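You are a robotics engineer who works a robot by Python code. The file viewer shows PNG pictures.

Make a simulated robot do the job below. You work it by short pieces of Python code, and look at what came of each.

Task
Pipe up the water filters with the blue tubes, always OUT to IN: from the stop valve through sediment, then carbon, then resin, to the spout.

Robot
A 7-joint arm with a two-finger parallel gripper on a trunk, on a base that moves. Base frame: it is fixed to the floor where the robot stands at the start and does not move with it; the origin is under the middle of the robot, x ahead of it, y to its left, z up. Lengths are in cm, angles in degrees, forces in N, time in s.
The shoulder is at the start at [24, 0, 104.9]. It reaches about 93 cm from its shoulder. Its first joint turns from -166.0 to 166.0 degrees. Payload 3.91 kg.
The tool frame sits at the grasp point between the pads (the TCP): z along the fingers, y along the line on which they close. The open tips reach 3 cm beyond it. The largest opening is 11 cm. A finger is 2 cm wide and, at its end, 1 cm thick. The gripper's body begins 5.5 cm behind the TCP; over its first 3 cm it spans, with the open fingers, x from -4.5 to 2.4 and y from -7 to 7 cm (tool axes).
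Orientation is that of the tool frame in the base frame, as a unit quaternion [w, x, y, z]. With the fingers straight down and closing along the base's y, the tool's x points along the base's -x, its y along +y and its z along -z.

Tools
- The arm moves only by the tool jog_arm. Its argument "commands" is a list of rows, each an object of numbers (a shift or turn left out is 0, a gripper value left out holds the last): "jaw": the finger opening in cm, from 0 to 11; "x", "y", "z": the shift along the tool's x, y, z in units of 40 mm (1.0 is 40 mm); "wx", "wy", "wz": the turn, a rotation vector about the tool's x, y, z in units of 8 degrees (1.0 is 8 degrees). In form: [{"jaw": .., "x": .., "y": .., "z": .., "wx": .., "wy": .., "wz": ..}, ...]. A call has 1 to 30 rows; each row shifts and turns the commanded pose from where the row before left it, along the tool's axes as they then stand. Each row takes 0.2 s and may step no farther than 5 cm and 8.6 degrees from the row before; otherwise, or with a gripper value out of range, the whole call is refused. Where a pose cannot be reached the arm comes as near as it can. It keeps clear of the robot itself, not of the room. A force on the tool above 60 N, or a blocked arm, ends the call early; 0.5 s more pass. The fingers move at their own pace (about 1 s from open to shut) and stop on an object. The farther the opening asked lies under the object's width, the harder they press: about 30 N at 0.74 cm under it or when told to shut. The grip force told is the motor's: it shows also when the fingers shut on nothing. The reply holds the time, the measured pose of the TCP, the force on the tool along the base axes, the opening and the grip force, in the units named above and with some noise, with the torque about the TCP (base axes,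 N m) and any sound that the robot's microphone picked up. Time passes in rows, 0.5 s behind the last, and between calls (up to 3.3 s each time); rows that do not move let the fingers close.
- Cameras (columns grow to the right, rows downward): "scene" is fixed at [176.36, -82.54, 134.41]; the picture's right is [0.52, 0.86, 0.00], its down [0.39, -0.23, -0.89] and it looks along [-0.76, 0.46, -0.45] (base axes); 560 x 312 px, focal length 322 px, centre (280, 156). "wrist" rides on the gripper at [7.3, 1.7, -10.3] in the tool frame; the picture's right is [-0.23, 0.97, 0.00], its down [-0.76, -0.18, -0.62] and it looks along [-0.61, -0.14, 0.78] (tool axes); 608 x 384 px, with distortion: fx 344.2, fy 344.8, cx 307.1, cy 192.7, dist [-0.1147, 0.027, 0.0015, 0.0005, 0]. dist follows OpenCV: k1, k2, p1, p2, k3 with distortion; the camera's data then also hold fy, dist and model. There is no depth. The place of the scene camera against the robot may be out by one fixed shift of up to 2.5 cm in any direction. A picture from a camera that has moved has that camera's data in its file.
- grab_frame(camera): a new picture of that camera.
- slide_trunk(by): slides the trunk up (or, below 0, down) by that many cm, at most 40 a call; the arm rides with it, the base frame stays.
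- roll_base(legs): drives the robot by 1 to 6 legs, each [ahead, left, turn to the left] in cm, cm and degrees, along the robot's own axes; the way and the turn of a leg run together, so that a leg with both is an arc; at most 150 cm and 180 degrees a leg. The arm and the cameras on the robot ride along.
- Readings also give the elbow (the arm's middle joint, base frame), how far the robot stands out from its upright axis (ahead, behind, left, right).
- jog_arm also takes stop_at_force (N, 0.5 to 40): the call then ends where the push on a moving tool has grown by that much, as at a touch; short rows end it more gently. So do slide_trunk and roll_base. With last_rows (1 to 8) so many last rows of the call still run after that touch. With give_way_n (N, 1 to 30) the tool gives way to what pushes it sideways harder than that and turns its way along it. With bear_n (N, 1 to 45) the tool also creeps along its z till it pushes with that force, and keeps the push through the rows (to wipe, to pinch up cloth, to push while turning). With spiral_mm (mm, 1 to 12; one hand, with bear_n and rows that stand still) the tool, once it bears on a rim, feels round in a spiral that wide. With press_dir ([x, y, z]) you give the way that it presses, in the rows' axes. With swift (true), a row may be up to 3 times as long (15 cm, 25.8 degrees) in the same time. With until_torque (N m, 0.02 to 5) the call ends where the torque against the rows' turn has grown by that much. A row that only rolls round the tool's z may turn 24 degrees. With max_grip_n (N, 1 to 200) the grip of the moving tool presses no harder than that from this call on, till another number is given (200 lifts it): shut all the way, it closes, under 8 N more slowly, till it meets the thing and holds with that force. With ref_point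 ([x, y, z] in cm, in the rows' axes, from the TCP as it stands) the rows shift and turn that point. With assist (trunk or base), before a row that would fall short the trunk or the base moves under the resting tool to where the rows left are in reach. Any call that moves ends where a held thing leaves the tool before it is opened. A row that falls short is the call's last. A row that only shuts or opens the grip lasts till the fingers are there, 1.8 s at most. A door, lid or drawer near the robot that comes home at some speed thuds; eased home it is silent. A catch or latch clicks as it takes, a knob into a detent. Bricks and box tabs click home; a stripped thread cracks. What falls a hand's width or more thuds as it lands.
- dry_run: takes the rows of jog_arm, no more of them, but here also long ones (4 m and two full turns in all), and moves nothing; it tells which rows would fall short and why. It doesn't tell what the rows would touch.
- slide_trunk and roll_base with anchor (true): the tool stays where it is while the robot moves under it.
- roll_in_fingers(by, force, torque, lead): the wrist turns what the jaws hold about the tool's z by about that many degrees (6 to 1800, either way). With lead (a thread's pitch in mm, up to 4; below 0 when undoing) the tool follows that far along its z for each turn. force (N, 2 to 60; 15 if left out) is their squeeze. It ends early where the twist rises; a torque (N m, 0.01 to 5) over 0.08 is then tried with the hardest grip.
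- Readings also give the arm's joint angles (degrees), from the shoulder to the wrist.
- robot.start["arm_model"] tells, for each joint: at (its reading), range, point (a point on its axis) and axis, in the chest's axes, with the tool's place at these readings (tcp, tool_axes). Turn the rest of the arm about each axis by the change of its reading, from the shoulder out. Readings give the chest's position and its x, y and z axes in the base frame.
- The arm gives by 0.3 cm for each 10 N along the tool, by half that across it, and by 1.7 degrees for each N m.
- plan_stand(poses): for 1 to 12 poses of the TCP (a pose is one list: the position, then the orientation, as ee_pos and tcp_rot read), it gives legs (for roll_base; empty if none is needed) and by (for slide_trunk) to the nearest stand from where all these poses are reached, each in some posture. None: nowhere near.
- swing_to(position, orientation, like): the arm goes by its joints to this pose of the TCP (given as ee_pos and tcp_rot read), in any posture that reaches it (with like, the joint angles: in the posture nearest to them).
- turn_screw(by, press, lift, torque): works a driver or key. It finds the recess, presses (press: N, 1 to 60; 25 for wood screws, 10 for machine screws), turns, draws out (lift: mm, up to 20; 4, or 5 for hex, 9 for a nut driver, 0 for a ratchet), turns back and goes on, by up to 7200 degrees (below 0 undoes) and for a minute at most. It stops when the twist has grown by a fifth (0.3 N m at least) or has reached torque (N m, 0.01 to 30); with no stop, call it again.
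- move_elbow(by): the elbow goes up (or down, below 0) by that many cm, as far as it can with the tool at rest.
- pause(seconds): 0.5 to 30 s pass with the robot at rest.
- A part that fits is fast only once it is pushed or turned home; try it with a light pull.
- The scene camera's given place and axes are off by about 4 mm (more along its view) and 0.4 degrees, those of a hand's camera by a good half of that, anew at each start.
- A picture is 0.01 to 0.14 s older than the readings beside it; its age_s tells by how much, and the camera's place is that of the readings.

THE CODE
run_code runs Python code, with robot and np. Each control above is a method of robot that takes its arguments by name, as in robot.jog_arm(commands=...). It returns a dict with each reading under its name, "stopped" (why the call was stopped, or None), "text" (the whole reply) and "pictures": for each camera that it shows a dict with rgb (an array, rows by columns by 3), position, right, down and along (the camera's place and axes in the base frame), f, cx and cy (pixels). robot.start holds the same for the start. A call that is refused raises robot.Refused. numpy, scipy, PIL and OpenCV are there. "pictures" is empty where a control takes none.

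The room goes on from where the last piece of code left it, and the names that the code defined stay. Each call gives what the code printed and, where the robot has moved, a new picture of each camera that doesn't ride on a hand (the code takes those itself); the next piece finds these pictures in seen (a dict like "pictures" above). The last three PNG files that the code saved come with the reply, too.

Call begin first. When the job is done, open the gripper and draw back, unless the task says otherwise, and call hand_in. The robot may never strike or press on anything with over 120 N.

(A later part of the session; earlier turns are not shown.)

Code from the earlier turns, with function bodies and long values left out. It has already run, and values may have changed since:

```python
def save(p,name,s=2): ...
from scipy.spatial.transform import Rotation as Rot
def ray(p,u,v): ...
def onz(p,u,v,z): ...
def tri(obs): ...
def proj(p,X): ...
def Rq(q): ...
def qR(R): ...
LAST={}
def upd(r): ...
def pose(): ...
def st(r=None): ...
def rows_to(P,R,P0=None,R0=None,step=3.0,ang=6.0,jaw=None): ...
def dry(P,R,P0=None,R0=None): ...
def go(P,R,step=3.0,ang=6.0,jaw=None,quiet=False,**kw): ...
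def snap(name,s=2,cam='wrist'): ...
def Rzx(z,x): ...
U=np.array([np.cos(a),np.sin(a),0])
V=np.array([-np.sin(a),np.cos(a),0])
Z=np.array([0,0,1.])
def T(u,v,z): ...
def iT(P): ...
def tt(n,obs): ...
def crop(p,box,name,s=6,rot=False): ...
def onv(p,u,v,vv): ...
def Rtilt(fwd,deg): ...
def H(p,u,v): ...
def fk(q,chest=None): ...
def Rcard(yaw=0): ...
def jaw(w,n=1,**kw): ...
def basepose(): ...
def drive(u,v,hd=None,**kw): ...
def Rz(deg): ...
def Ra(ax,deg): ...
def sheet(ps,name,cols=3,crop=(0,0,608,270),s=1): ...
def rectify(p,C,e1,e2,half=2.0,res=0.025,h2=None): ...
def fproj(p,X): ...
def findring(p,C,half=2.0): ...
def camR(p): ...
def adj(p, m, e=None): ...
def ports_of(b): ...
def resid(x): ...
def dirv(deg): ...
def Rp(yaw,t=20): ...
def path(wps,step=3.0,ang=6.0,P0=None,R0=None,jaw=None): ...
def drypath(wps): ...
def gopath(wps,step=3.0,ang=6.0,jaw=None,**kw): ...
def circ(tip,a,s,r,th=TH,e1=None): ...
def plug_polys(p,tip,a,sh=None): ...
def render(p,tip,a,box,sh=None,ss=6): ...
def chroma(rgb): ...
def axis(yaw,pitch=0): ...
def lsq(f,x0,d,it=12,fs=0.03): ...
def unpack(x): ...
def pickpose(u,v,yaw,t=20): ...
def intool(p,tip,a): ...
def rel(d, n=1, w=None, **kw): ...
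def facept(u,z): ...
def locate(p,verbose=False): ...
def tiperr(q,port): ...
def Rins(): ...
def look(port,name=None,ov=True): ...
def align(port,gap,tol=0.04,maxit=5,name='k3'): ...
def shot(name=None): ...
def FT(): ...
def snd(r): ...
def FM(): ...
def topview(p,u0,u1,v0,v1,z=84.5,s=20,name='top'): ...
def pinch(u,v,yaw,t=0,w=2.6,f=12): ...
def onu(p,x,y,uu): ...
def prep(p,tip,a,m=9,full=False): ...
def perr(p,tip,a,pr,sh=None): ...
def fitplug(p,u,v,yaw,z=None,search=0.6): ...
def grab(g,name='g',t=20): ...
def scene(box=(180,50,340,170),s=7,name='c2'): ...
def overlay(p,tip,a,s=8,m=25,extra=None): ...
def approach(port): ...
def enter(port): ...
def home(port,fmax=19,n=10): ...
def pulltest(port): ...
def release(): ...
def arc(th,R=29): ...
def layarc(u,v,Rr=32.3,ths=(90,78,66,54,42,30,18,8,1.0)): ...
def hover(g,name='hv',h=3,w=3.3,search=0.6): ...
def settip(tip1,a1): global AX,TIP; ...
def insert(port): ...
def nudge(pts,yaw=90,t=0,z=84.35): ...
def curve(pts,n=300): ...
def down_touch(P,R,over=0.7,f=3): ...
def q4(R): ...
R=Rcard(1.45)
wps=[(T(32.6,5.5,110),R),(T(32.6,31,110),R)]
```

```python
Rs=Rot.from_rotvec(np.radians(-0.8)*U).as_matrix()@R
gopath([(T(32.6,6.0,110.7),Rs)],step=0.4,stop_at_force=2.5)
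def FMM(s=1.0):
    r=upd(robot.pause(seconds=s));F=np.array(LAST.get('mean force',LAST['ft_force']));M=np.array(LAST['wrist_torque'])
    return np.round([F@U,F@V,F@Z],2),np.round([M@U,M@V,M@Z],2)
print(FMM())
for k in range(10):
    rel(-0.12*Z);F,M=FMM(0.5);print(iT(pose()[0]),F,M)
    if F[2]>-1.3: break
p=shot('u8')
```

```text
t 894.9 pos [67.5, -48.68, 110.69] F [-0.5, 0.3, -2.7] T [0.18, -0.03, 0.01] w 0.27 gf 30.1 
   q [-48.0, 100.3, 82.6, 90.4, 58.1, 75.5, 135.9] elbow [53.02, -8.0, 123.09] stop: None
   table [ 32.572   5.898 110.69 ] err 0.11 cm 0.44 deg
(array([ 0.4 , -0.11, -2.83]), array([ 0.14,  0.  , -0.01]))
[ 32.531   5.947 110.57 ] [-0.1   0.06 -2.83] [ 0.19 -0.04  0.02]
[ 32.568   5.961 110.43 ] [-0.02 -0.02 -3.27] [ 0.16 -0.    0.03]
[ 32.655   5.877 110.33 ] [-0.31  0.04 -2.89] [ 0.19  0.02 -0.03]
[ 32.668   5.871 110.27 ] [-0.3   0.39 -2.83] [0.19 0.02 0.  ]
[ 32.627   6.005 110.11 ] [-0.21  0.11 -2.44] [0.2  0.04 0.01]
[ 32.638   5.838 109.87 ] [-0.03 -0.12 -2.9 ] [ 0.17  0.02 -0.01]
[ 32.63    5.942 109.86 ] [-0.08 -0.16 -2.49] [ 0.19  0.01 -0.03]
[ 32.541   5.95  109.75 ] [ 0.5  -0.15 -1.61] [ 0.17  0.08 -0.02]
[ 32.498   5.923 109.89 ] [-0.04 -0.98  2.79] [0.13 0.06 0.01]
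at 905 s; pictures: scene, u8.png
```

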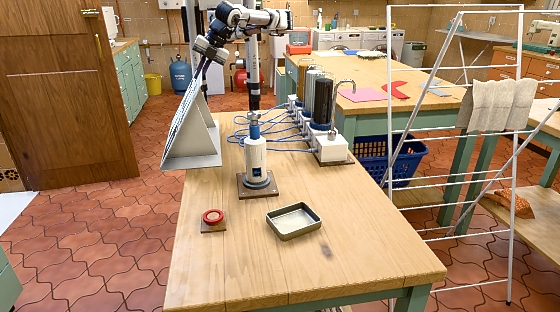

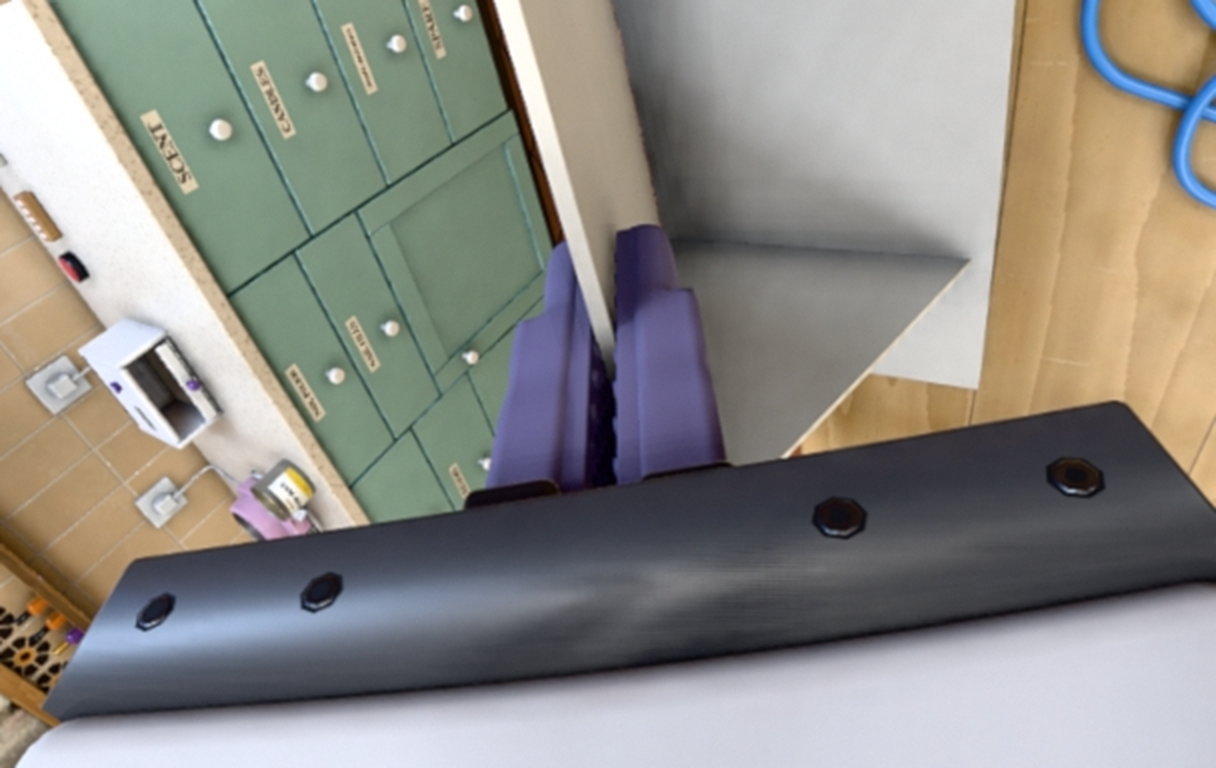

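```python
rel(0.1*Z);print(FMM(0.5))
def slide(dv,step=1.0):
    n=int(round(abs(dv)/step));dz=0
    for k in range(n):
        r=rel(np.sign(dv)*step*V+dz*Z,2,stop_at_force=6);F,M=FMM(0.5);print(np.round(iT(pose()[0]),2),F,M,r['stopped'])
        if r['stopped'] or abs(F[1])>4.5: return False
        dz=0.05 if F[2]>0.8 else (-0.05 if F[2]<-2.2 else 0)
    return True
slide(6)
p=shot('u9')
scene((140,70,360,200),5,'sc')
```

```text
(array([ 0.47, -0.88,  0.23]), array([ 0.15,  0.09, -0.05]))
[ 32.57   6.95 109.82] [ 0.11 -0.6  -0.07] [ 0.08  0.06 -0.01] stopped in row 2: the force on the tool changed by as much as was asked; the commanded pose now lies on the row's line, as far along as the tool got
at 909 s; pictures: scene, u9.png, sc.png
```

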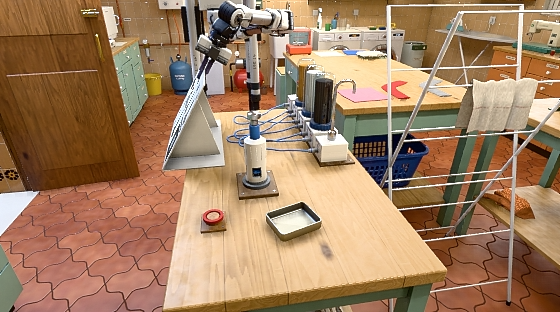

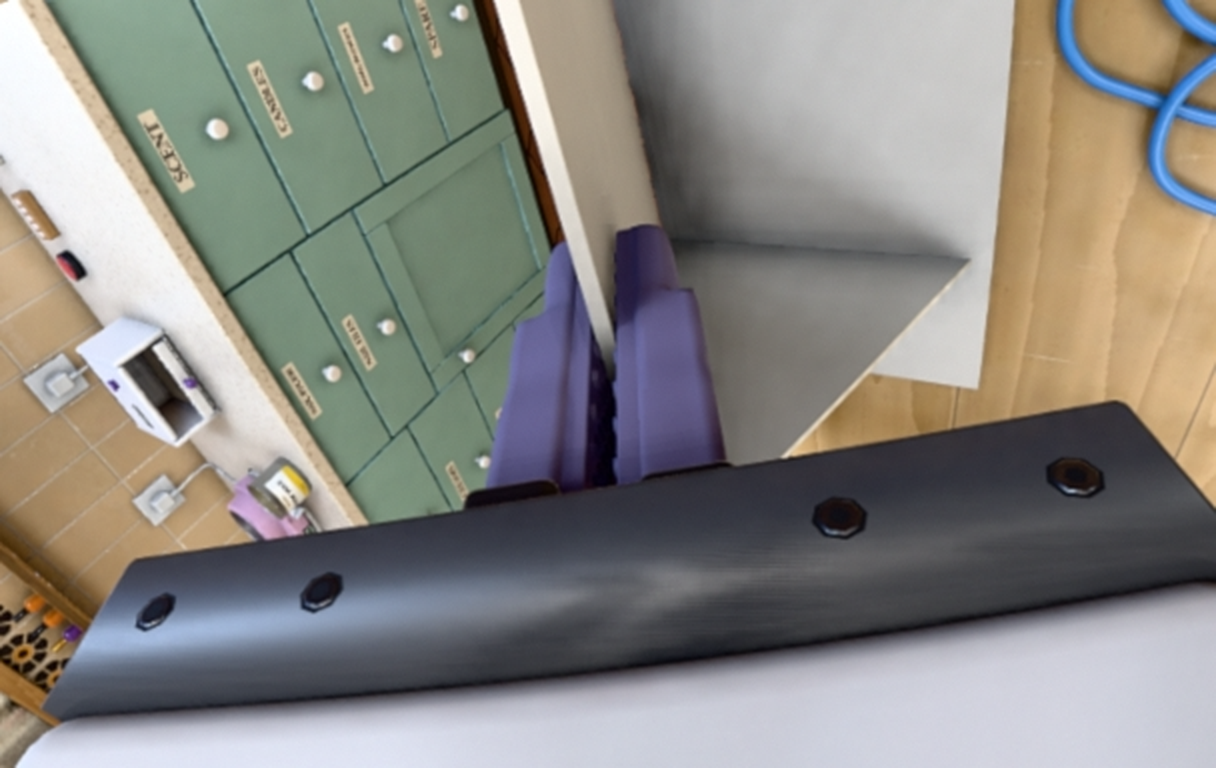

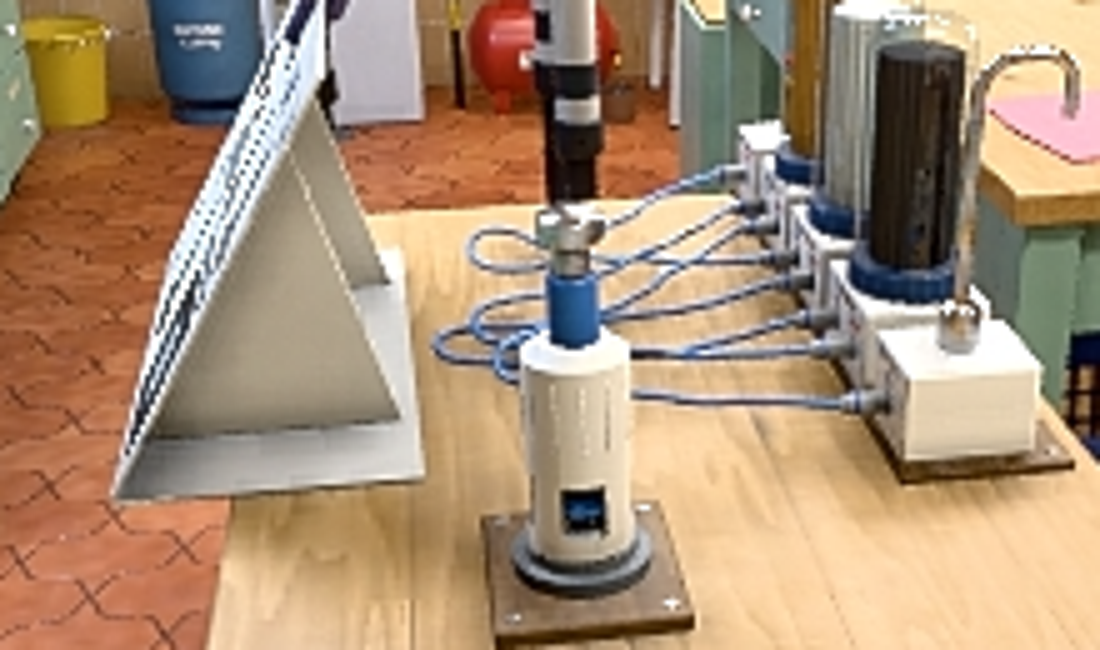

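```python
rel(0.1*Z);print(FMM(0.5))
def slide(dv,step=1.0):
    n=int(round(abs(dv)/step));dz=0
    for k in range(n):
        r=rel(np.sign(dv)*step*V+dz*Z,3,stop_at_force=9);F,M=FMM(0.5);print(np.round(iT(pose()[0]),2),F,M,r['stopped'])
        if r['stopped'] or abs(F[1])>4.5: return False
        dz=0.06 if F[2]>-0.5 else (-0.04 if F[2]<-2.4 else 0)
    return True
slide(5)
p=shot('u9')
scene((140,70,360,200),5,'sc')
```

```text
(array([-0.02, -1.16, -0.17]), array([0.1 , 0.06, 0.01]))
[ 32.62   7.73 109.84] [ 0.37 -0.12 -2.39] [0.17 0.03 0.  ] None
[ 32.64   8.81 109.86] [ 0.17 -0.8  -2.64] [-0.02  0.    0.02] None
[ 32.61   9.72 109.89] [-0.14 -2.04 -0.04] [-0.23  0.04 -0.06] None
[ 32.43  10.77 109.85] [-0.32 -2.19 -0.07] [-0.33  0.02  0.02] None
[ 32.61  11.75 109.87] [-0.1  -1.45 -3.14] [-0.11  0.05 -0.06] None
at 917 s; pictures: scene, u9.png, sc.png
```

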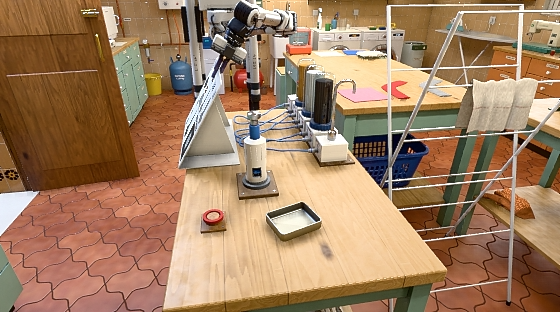

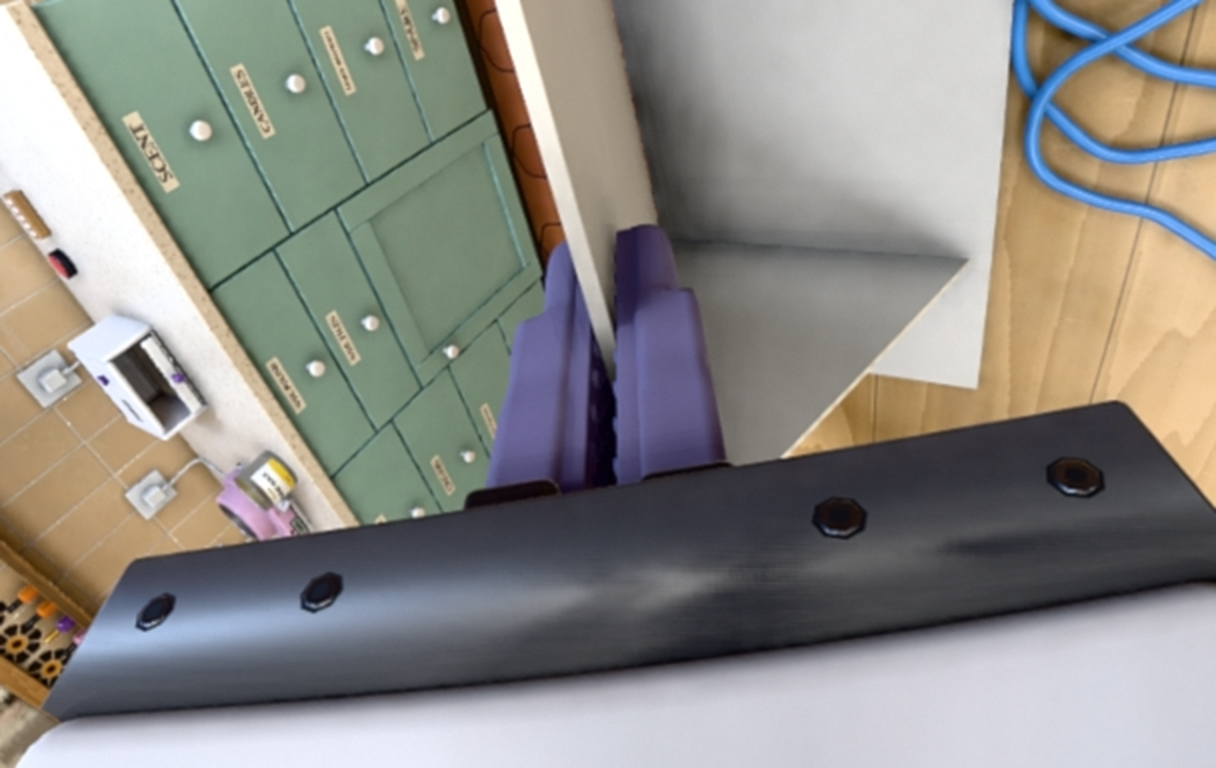

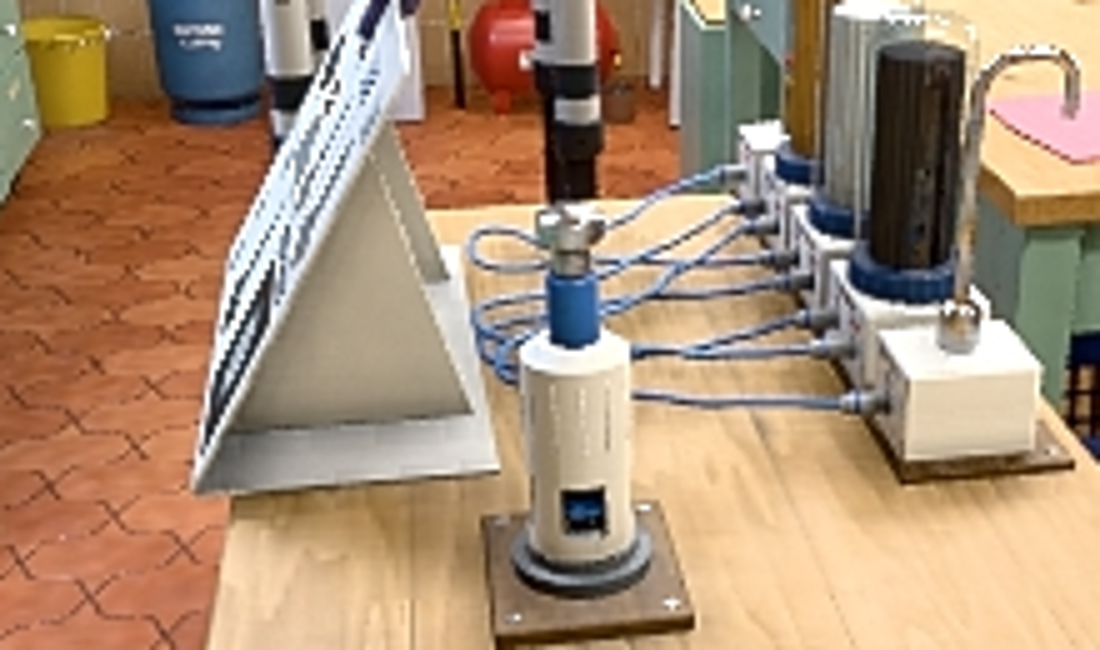

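```python
slide(3)
p=shot('u9')
scene((170,80,350,190),6,'sc')
```

```text
[ 32.64  12.85 109.87] [ 0.14 -1.44 -0.71] [-0.18 -0.01 -0.06] None
[ 32.59  13.74 109.96] [-0.5  -0.63 -3.11] [-0.03  0.02  0.01] None
[ 32.61  14.78 109.93] [-0.03 -0.85 -3.06] [ 0.02  0.03 -0.01] None
at 923 s; pictures: scene, u9.png, sc.png
```

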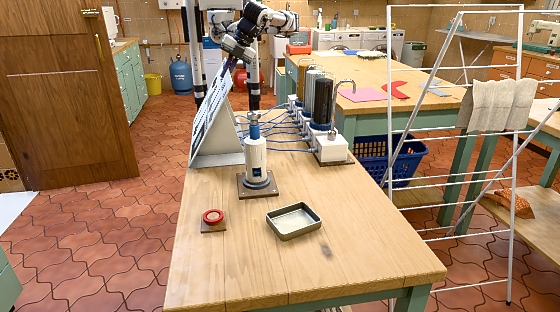

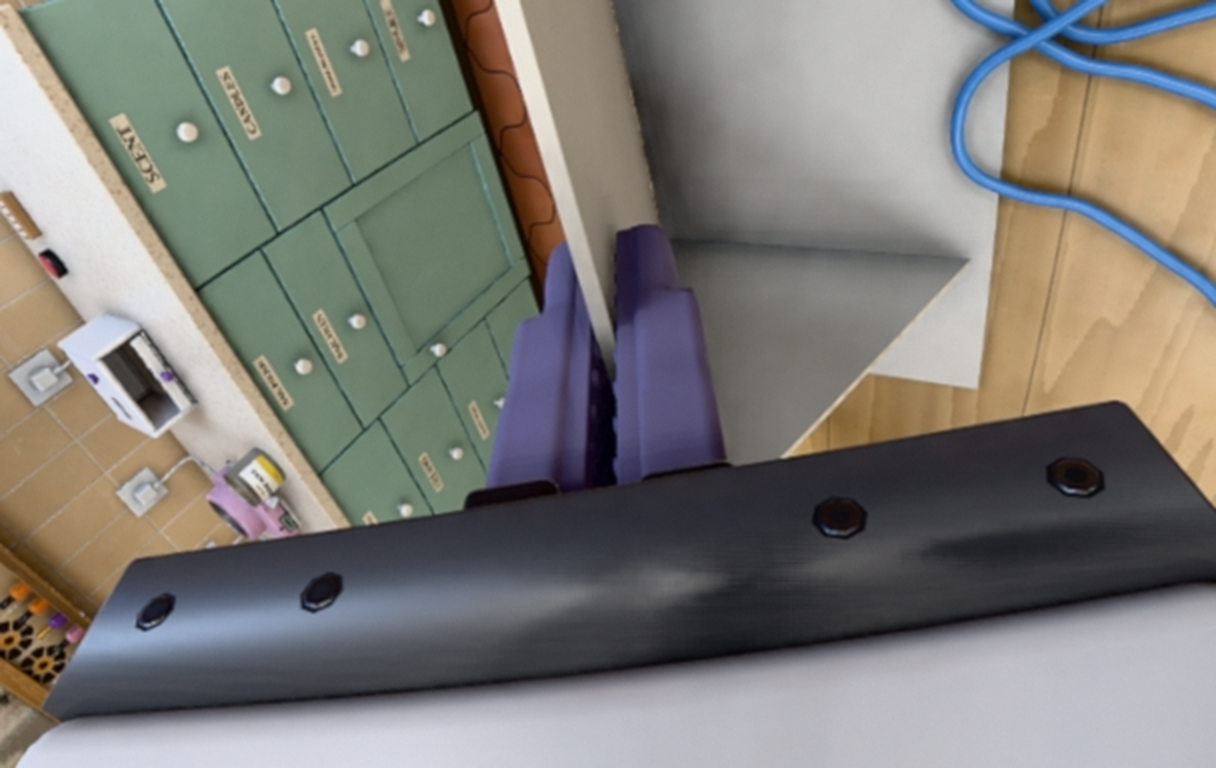

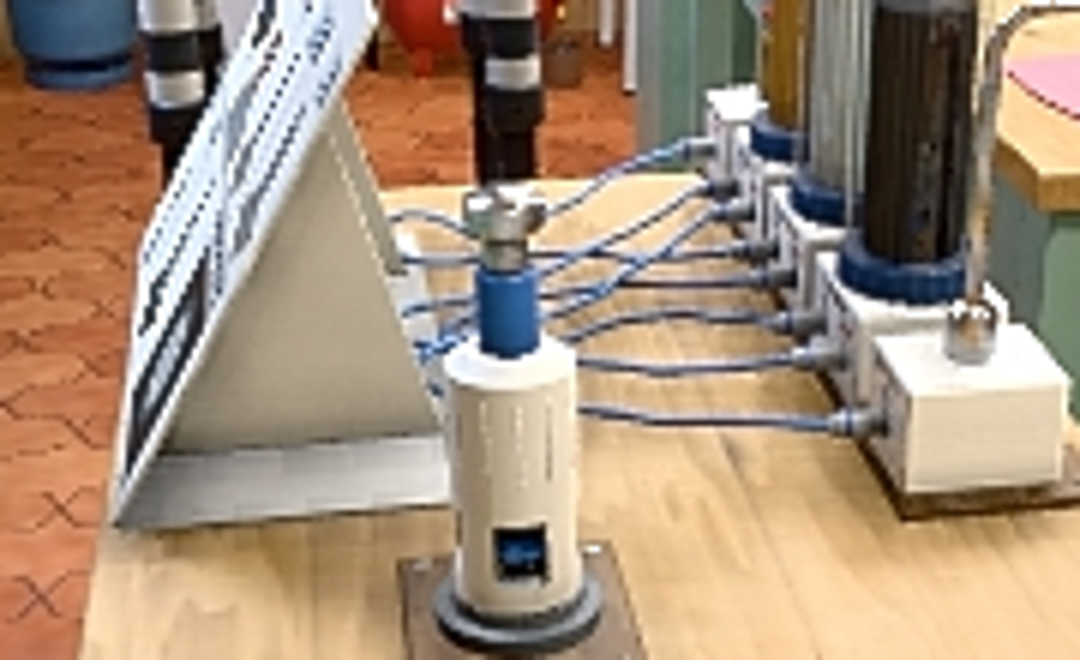

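```python
slide(5)
p=shot('u9')
scene((170,80,350,190),6,'sc')
```

```text
[ 32.6   15.82 109.85] [-0.22 -0.87 -2.67] [-0.02  0.13  0.04] None
[ 32.75  16.86 109.85] [ 0.06 -0.46 -2.72] [-0.06  0.05  0.01] None
[ 32.59  17.8  109.8 ] [-0.12 -1.79 -2.33] [-0.18  0.05 -0.01] None
[ 32.72  18.81 109.9 ] [ 0.31 -1.01 -2.89] [-0.05  0.05  0.05] None
[ 32.67  19.75 109.77] [-0.03 -1.   -2.75] [-0.09  0.03  0.05] None
at 931 s; pictures: scene, u9.png, sc.png
```

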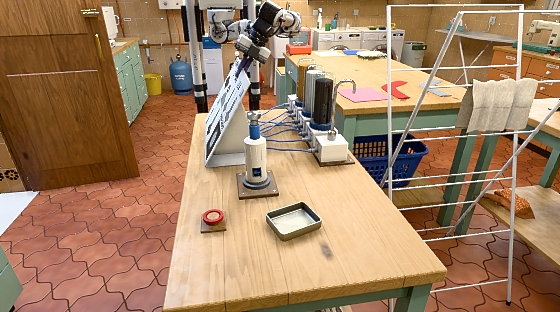

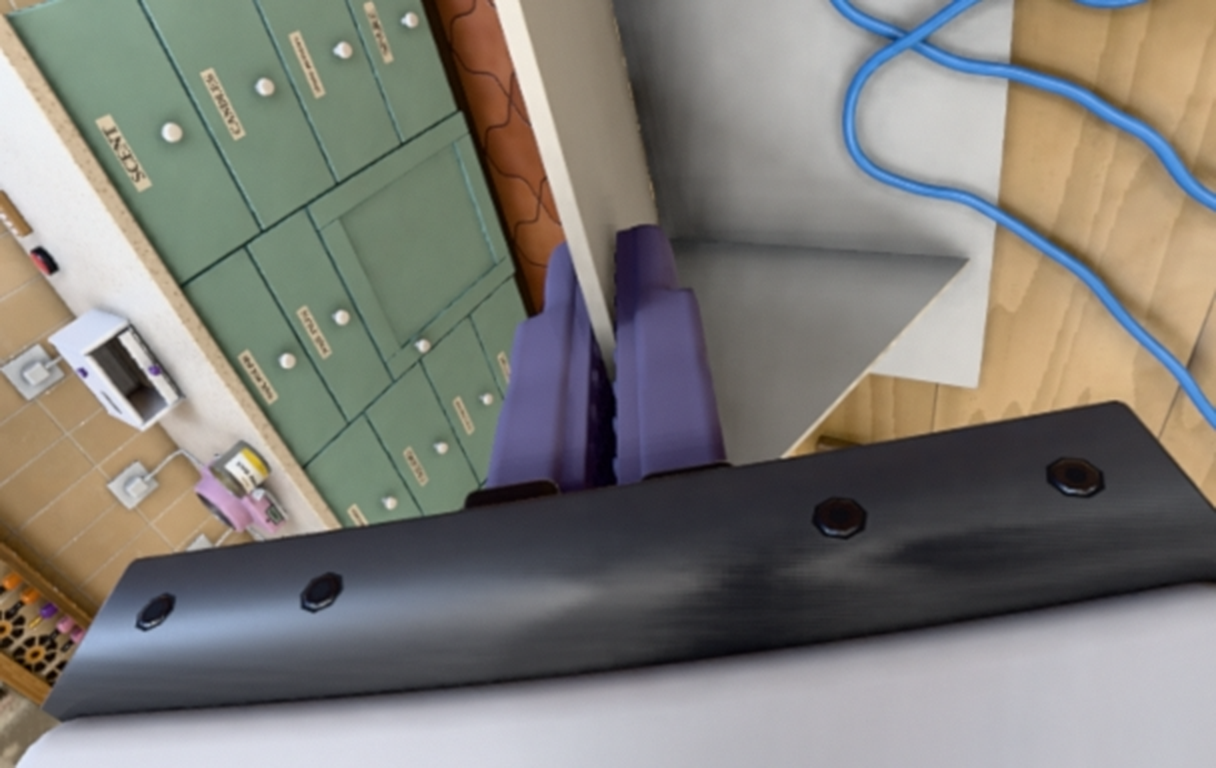

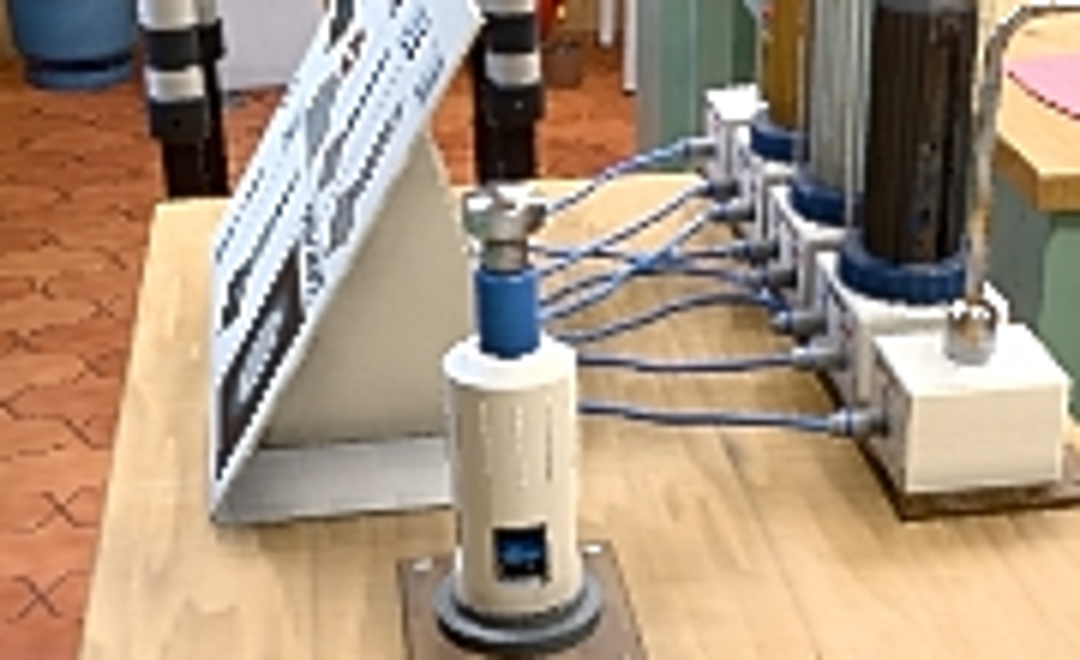

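```python
slide(5)
print('elbow',iT(LAST['elbow']),LAST['joint angles'])
p=shot('u9')
scene((200,70,350,180),7,'sc')
```

```text
[ 32.6   20.83 109.82] [-0.16 -2.29  0.28] [-0.26  0.1   0.03] None
[ 32.63  21.93 109.82] [-0.36 -0.97 -3.25] [-0.08  0.04  0.02] None
[ 32.58  22.82 109.77] [ 0.3  -1.35 -1.09] [-0.17  0.01  0.1 ] None
[ 32.84  23.85 109.85] [ 0.25 -2.1  -1.07] [-0.22  0.07  0.03] None
[ 32.65  24.84 109.81] [ 0.54 -2.25 -1.22] [-0.28  0.08  0.09] None
elbow [ -2.023  44.565 120.37 ] [-61.9, 95.4, 80.2, 81.4, 57.6, 88.0, 155.5]
at 939 s; pictures: scene, u9.png, sc.png
```

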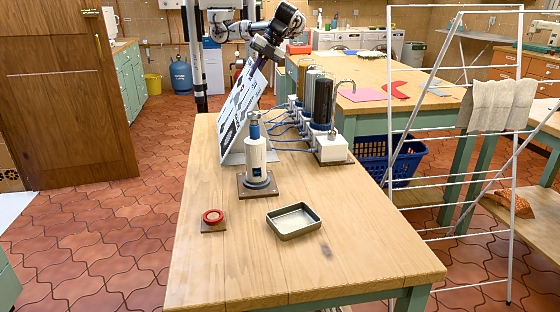

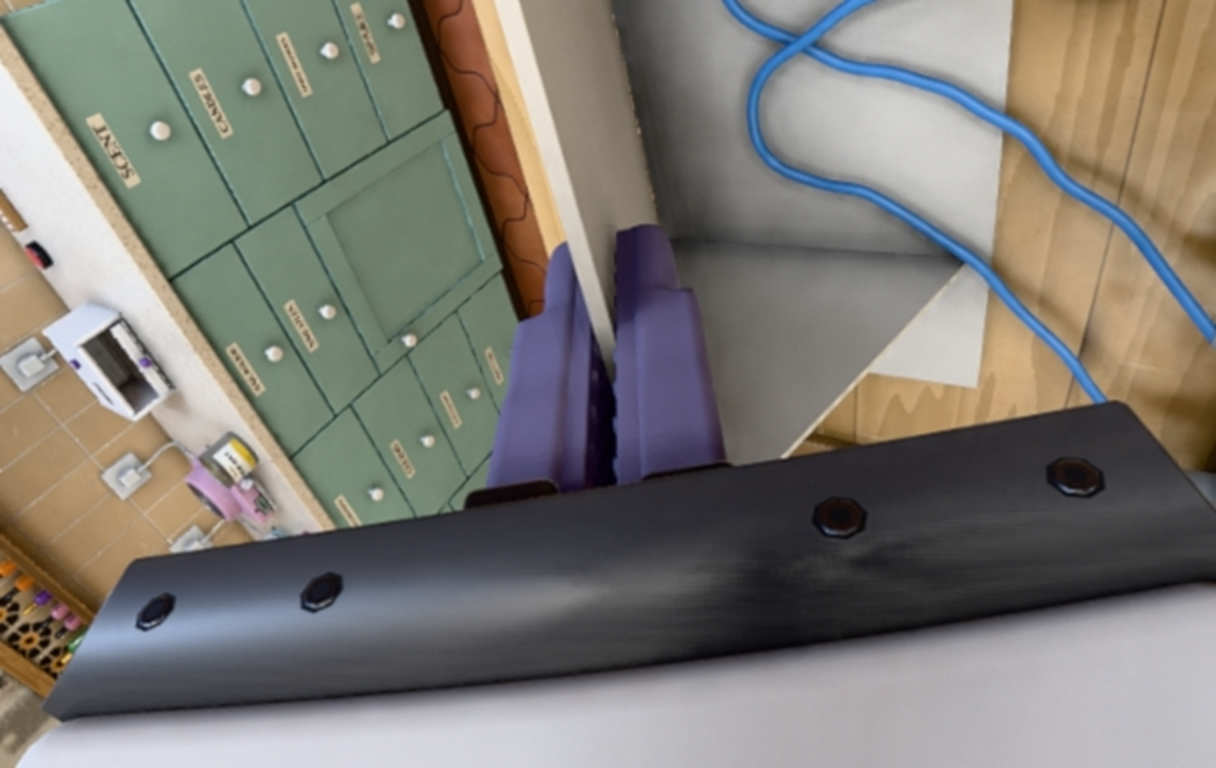

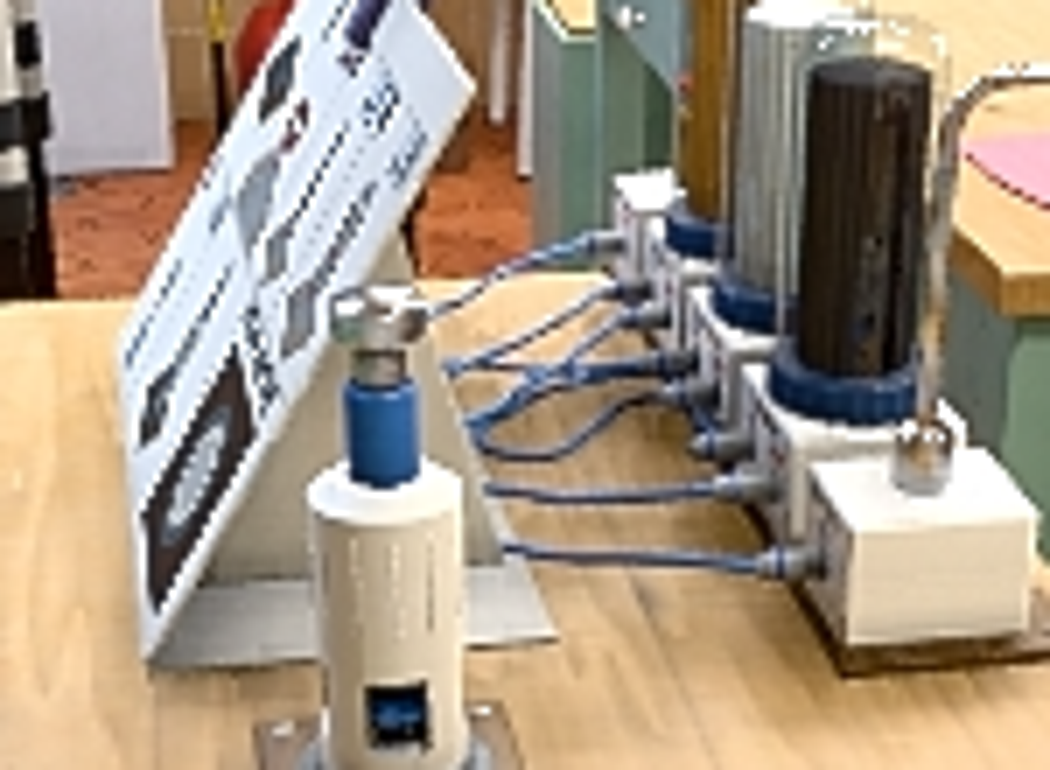

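```python
rel(0.05*Z)
slide(-12,2.0)
p=shot('u9')
scene((170,80,350,190),6,'sc')
```

```text
[ 32.61  22.86 109.91] [ 0.02  0.15 -3.09] [0.18 0.05 0.01] None
[ 32.66  20.95 109.84] [-0.05 -0.09 -2.15] [ 0.21  0.08 -0.05] None
[ 32.71  19.04 109.8 ] [ 0.12  0.6  -2.35] [ 0.27  0.08 -0.04] None
[ 32.55  16.86 109.73] [ 0.21  0.35 -2.72] [ 0.26  0.08 -0.02] None
[ 32.75  14.84 109.86] [ 0.18  0.31 -2.39] [ 0.24  0.1  -0.03] None
[ 32.62  12.89 109.77] [-0.15  0.24 -1.86] [ 0.31  0.05 -0.09] None
at 951 s; pictures: scene, u9.png, sc.png
```

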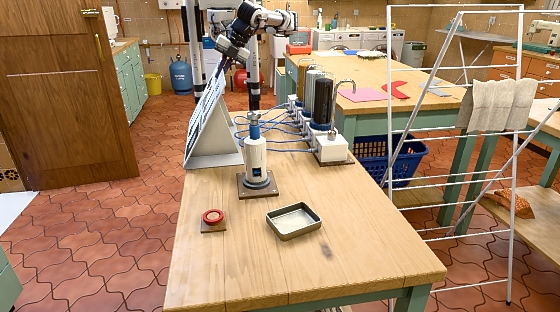

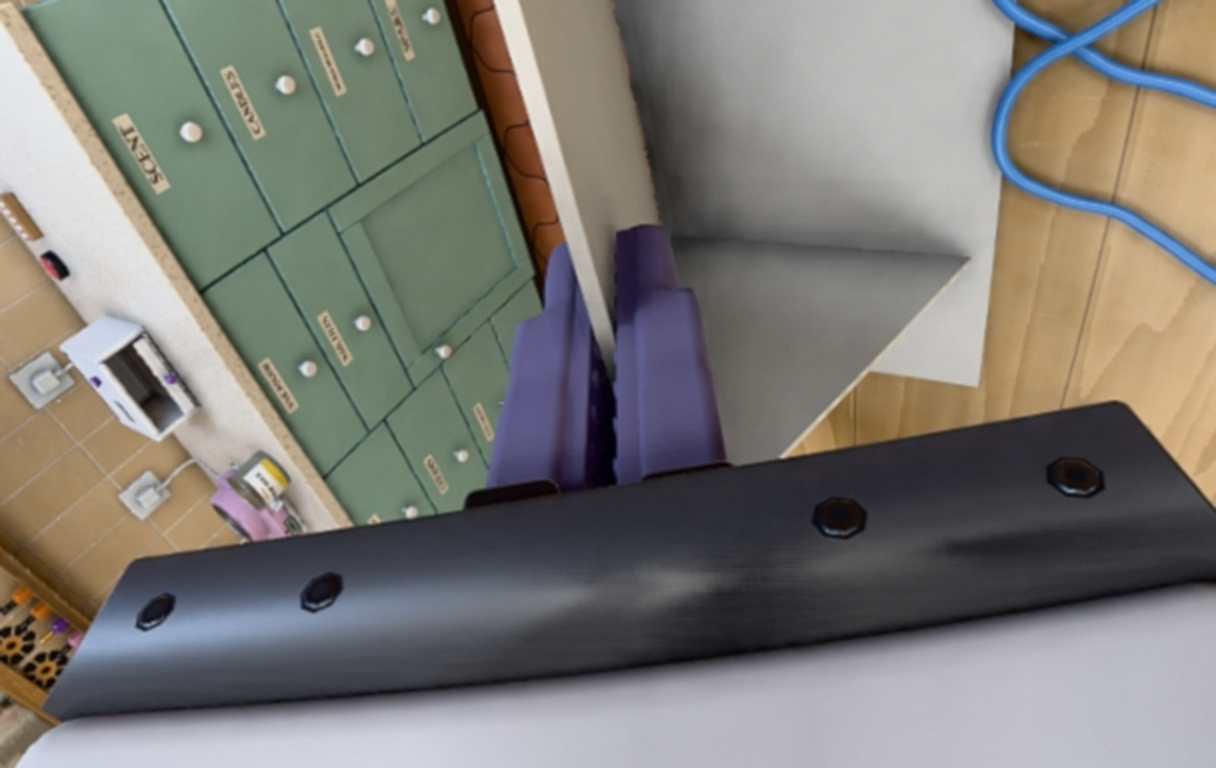

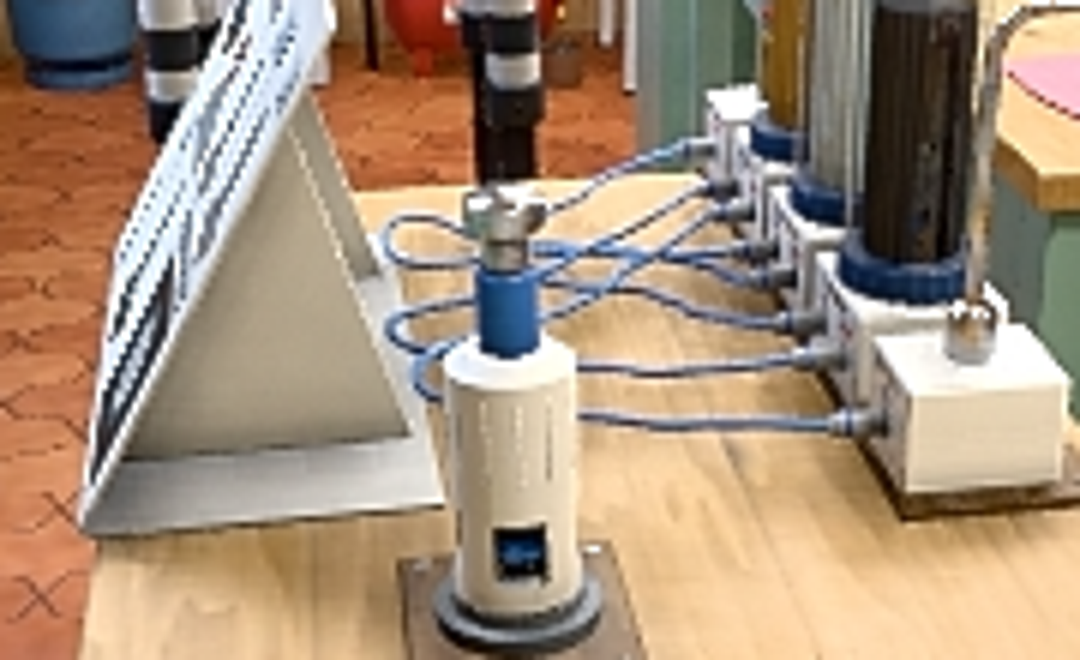

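```python
def setdown(v,u=32.6,Rr=None):
    Rr=R if Rr is None else Rr
    gopath([(T(u,v,109.95),Rr)],step=0.5,stop_at_force=8)
    for k in range(8):
        F,M=FMM(0.5);print(np.round(iT(pose()[0]),2),F,M)
        if F[2]>-0.8: break
        rel(-0.06*Z)
setdown(13.5)
jaw(1.0,2);jaw(4,2);print(FMM(0.5))
HOLD=pose()
p=shot('u10')
P,Rr=pose()
gopath([(P-7*Rr[:,2],Rr)],step=1.5,stop_at_force=4)
scene((170,40,350,190),5,'sc')
```

```text
t 951.6 pos [70.31, -41.66, 110.03] F [-0.2, -0.5, -3.2] T [0.12, -0.03, 0.0] w 0.27 gf 30.0 
   q [-55.0, 97.7, 81.6, 89.3, 58.2, 79.8, 143.2] elbow [51.35, -4.21, 121.79] stop: None
   table [ 32.653  13.459 110.03 ] err 0.10 cm 0.47 deg
[ 32.67  13.44 110.03] [ 0.16 -0.13 -2.39] [0.16 0.01 0.03]
[ 32.67  13.44 110.03] [ 0.24 -0.34 -3.16] [ 0.1  -0.01  0.  ]
[ 32.55  13.44 109.74] [-0.11 -0.42 -2.79] [0.15 0.03 0.02]
[ 32.55  13.44 109.74] [ 0.57  0.23 -2.71] [0.1  0.01 0.03]
[ 32.56  13.43 109.73] [ 0.74 -0.13 -0.37] [ 0.1  -0.11  0.05]
t 956.9 pos [70.21, -41.64, 109.73] F [0.3, -1.2, -0.2] T [0.01, 0.02, -0.05] w 0.95 gf 0.0 
   q [-54.9, 97.6, 81.7, 89.3, 58.4, 79.6, 143.2] elbow [51.32, -3.82, 121.95] stop: None
t 957.9 pos [70.21, -41.64, 109.73] F [0.3, -0.4, 0.3] T [-0.02, -0.01, -0.05] w 3.95 gf 0.2 
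   q [-54.9, 97.6, 81.7, 89.3, 58.4, 79.7, 143.2] elbow [51.32, -3.82, 121.95] stop: None
(array([ 0.1 , -0.31,  0.09]), array([ 0.01, -0.01,  0.  ]))
t 962.3 pos [71.43, -38.34, 115.81] F [-0.1, -0.7, -0.3] T [-0.01, 0.01, 0.0] w 3.95 gf 0.0 
   q [-56.3, 101.1, 76.9, 84.0, 54.7, 86.9, 145.6] elbow [50.4, -3.42, 124.35] stop: None
   table [ 32.496  16.959 115.81 ] err 0.06 cm 0.00 deg
at 962 s; pictures: scene, u10.png, sc.png
```

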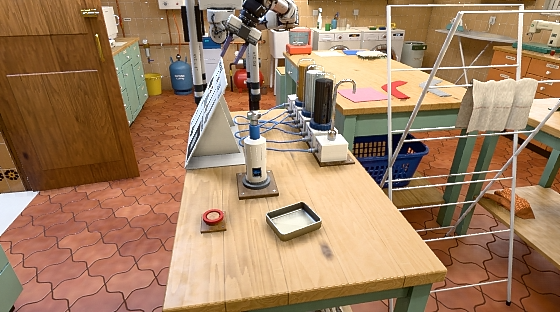

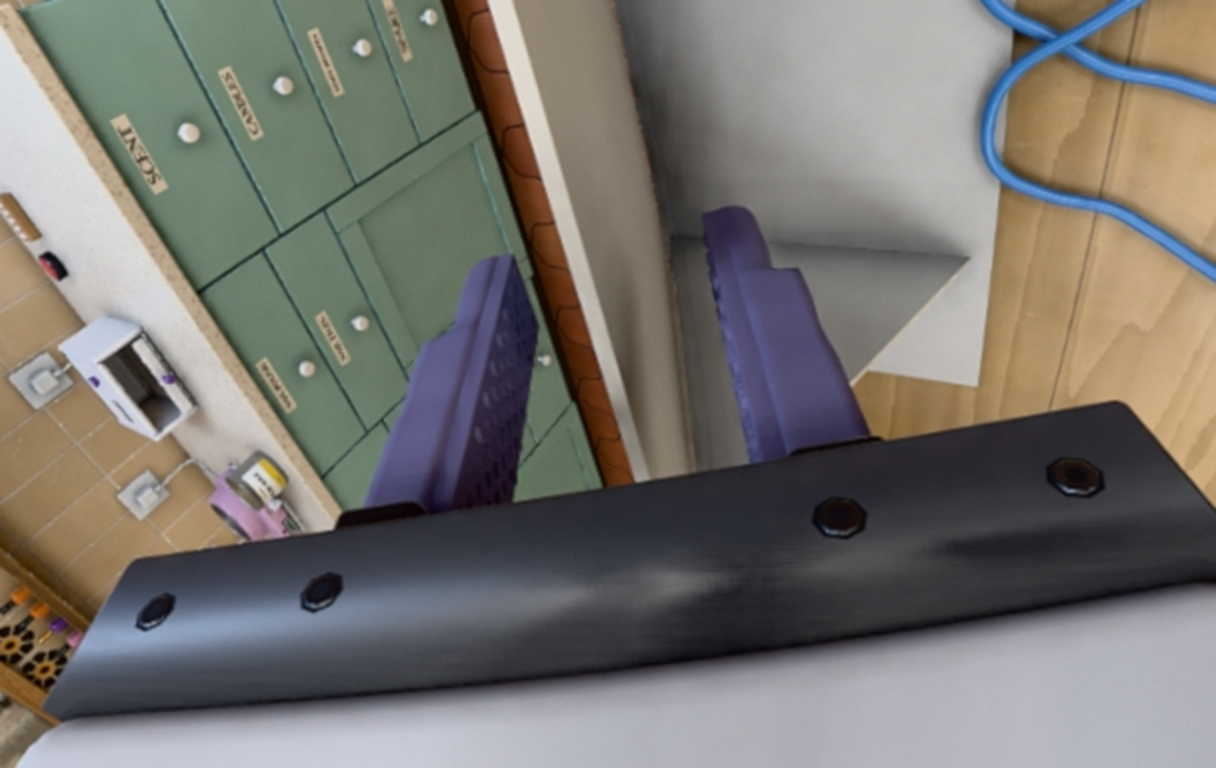

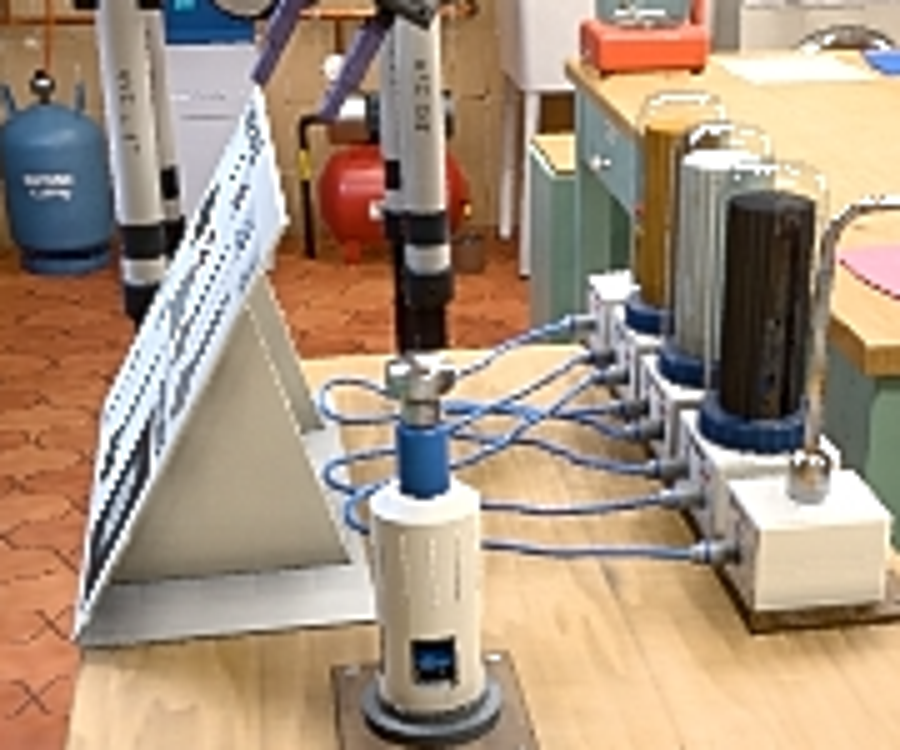

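```python
wps=[(T(30,22,119),Rcard(1.45)),(T(17,28,116),Rp(0,-12))]
if drypath(wps):
    gopath(wps,jaw=6,stop_at_force=6);print('elbow',iT(LAST['elbow']))
    p=shot('v1');topview(p,5,60,8,45,z=84.6,s=22)
```

```text
7 every row is in reach
t 971.3 pos [61.01, -22.48, 116.01] F [-0.6, -0.6, -0.5] T [0.03, 0.02, 0.02] w 5.94 gf 0.1 
   q [-75.1, 114.1, 78.1, 105.0, 56.7, 104.3, 145.0] elbow [41.84, 3.6, 132.17] stop: None
   table [ 17.046  27.978 116.01 ] err 0.05 cm 0.20 deg
elbow [-10.258  45.36  132.17 ]
at 972 s; pictures: scene, v1.png, top.png
```

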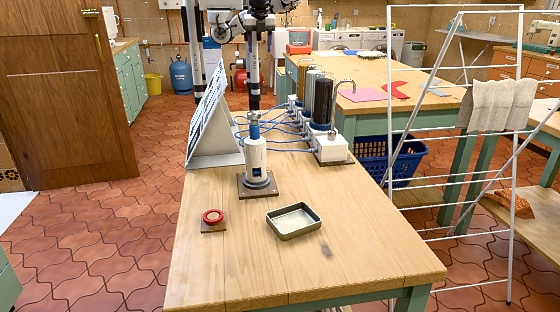

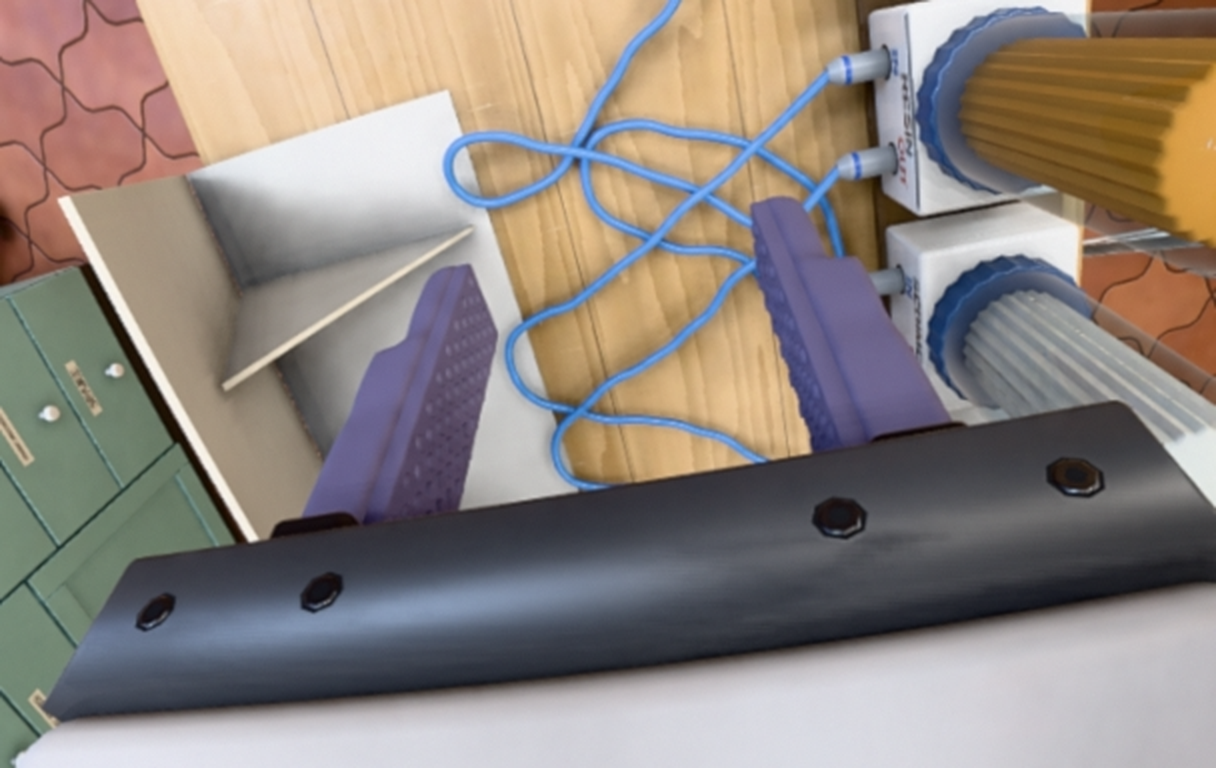

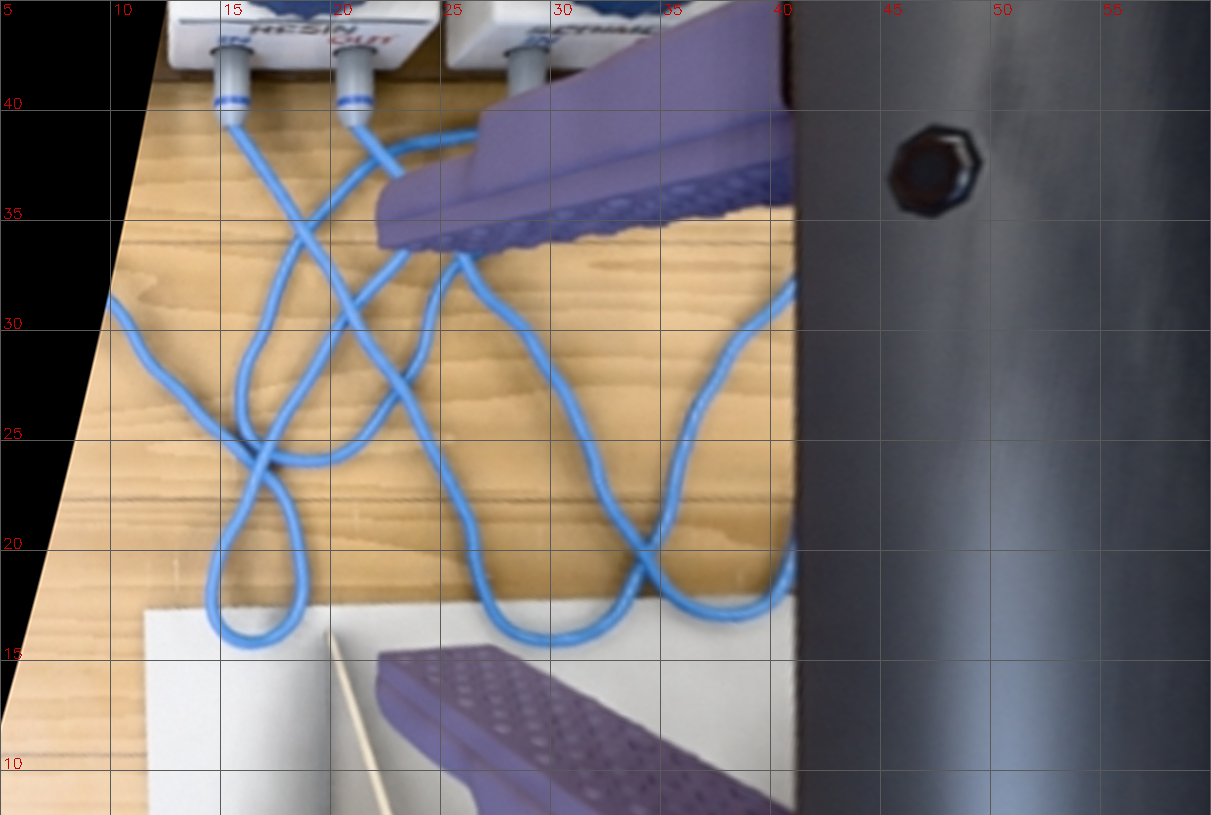

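```python
wps=[(T(31,30,112),Rp(0,-12))]
if drypath(wps):
    gopath(wps,jaw=8,stop_at_force=6);print('elbow',iT(LAST['elbow']))
    p=shot('v2');topview(p,10,55,12,45,z=85.2,s=26)
```

```text
3 every row is in reach
t 978.1 pos [74.77, -25.58, 112.02] F [0.5, 0.1, 0.0] T [0.02, -0.04, -0.01] w 7.98 gf 0.1 
   q [-54.2, 108.9, 90.1, 74.9, 66.9, 106.0, 157.4] elbow [50.08, -5.41, 127.91] stop: None
   table [ 30.996  30.063 112.02 ] err 0.07 cm 0.29 deg
elbow [  0.683  39.94  127.91 ]
at 979 s; pictures: scene, v2.png, top.png
```

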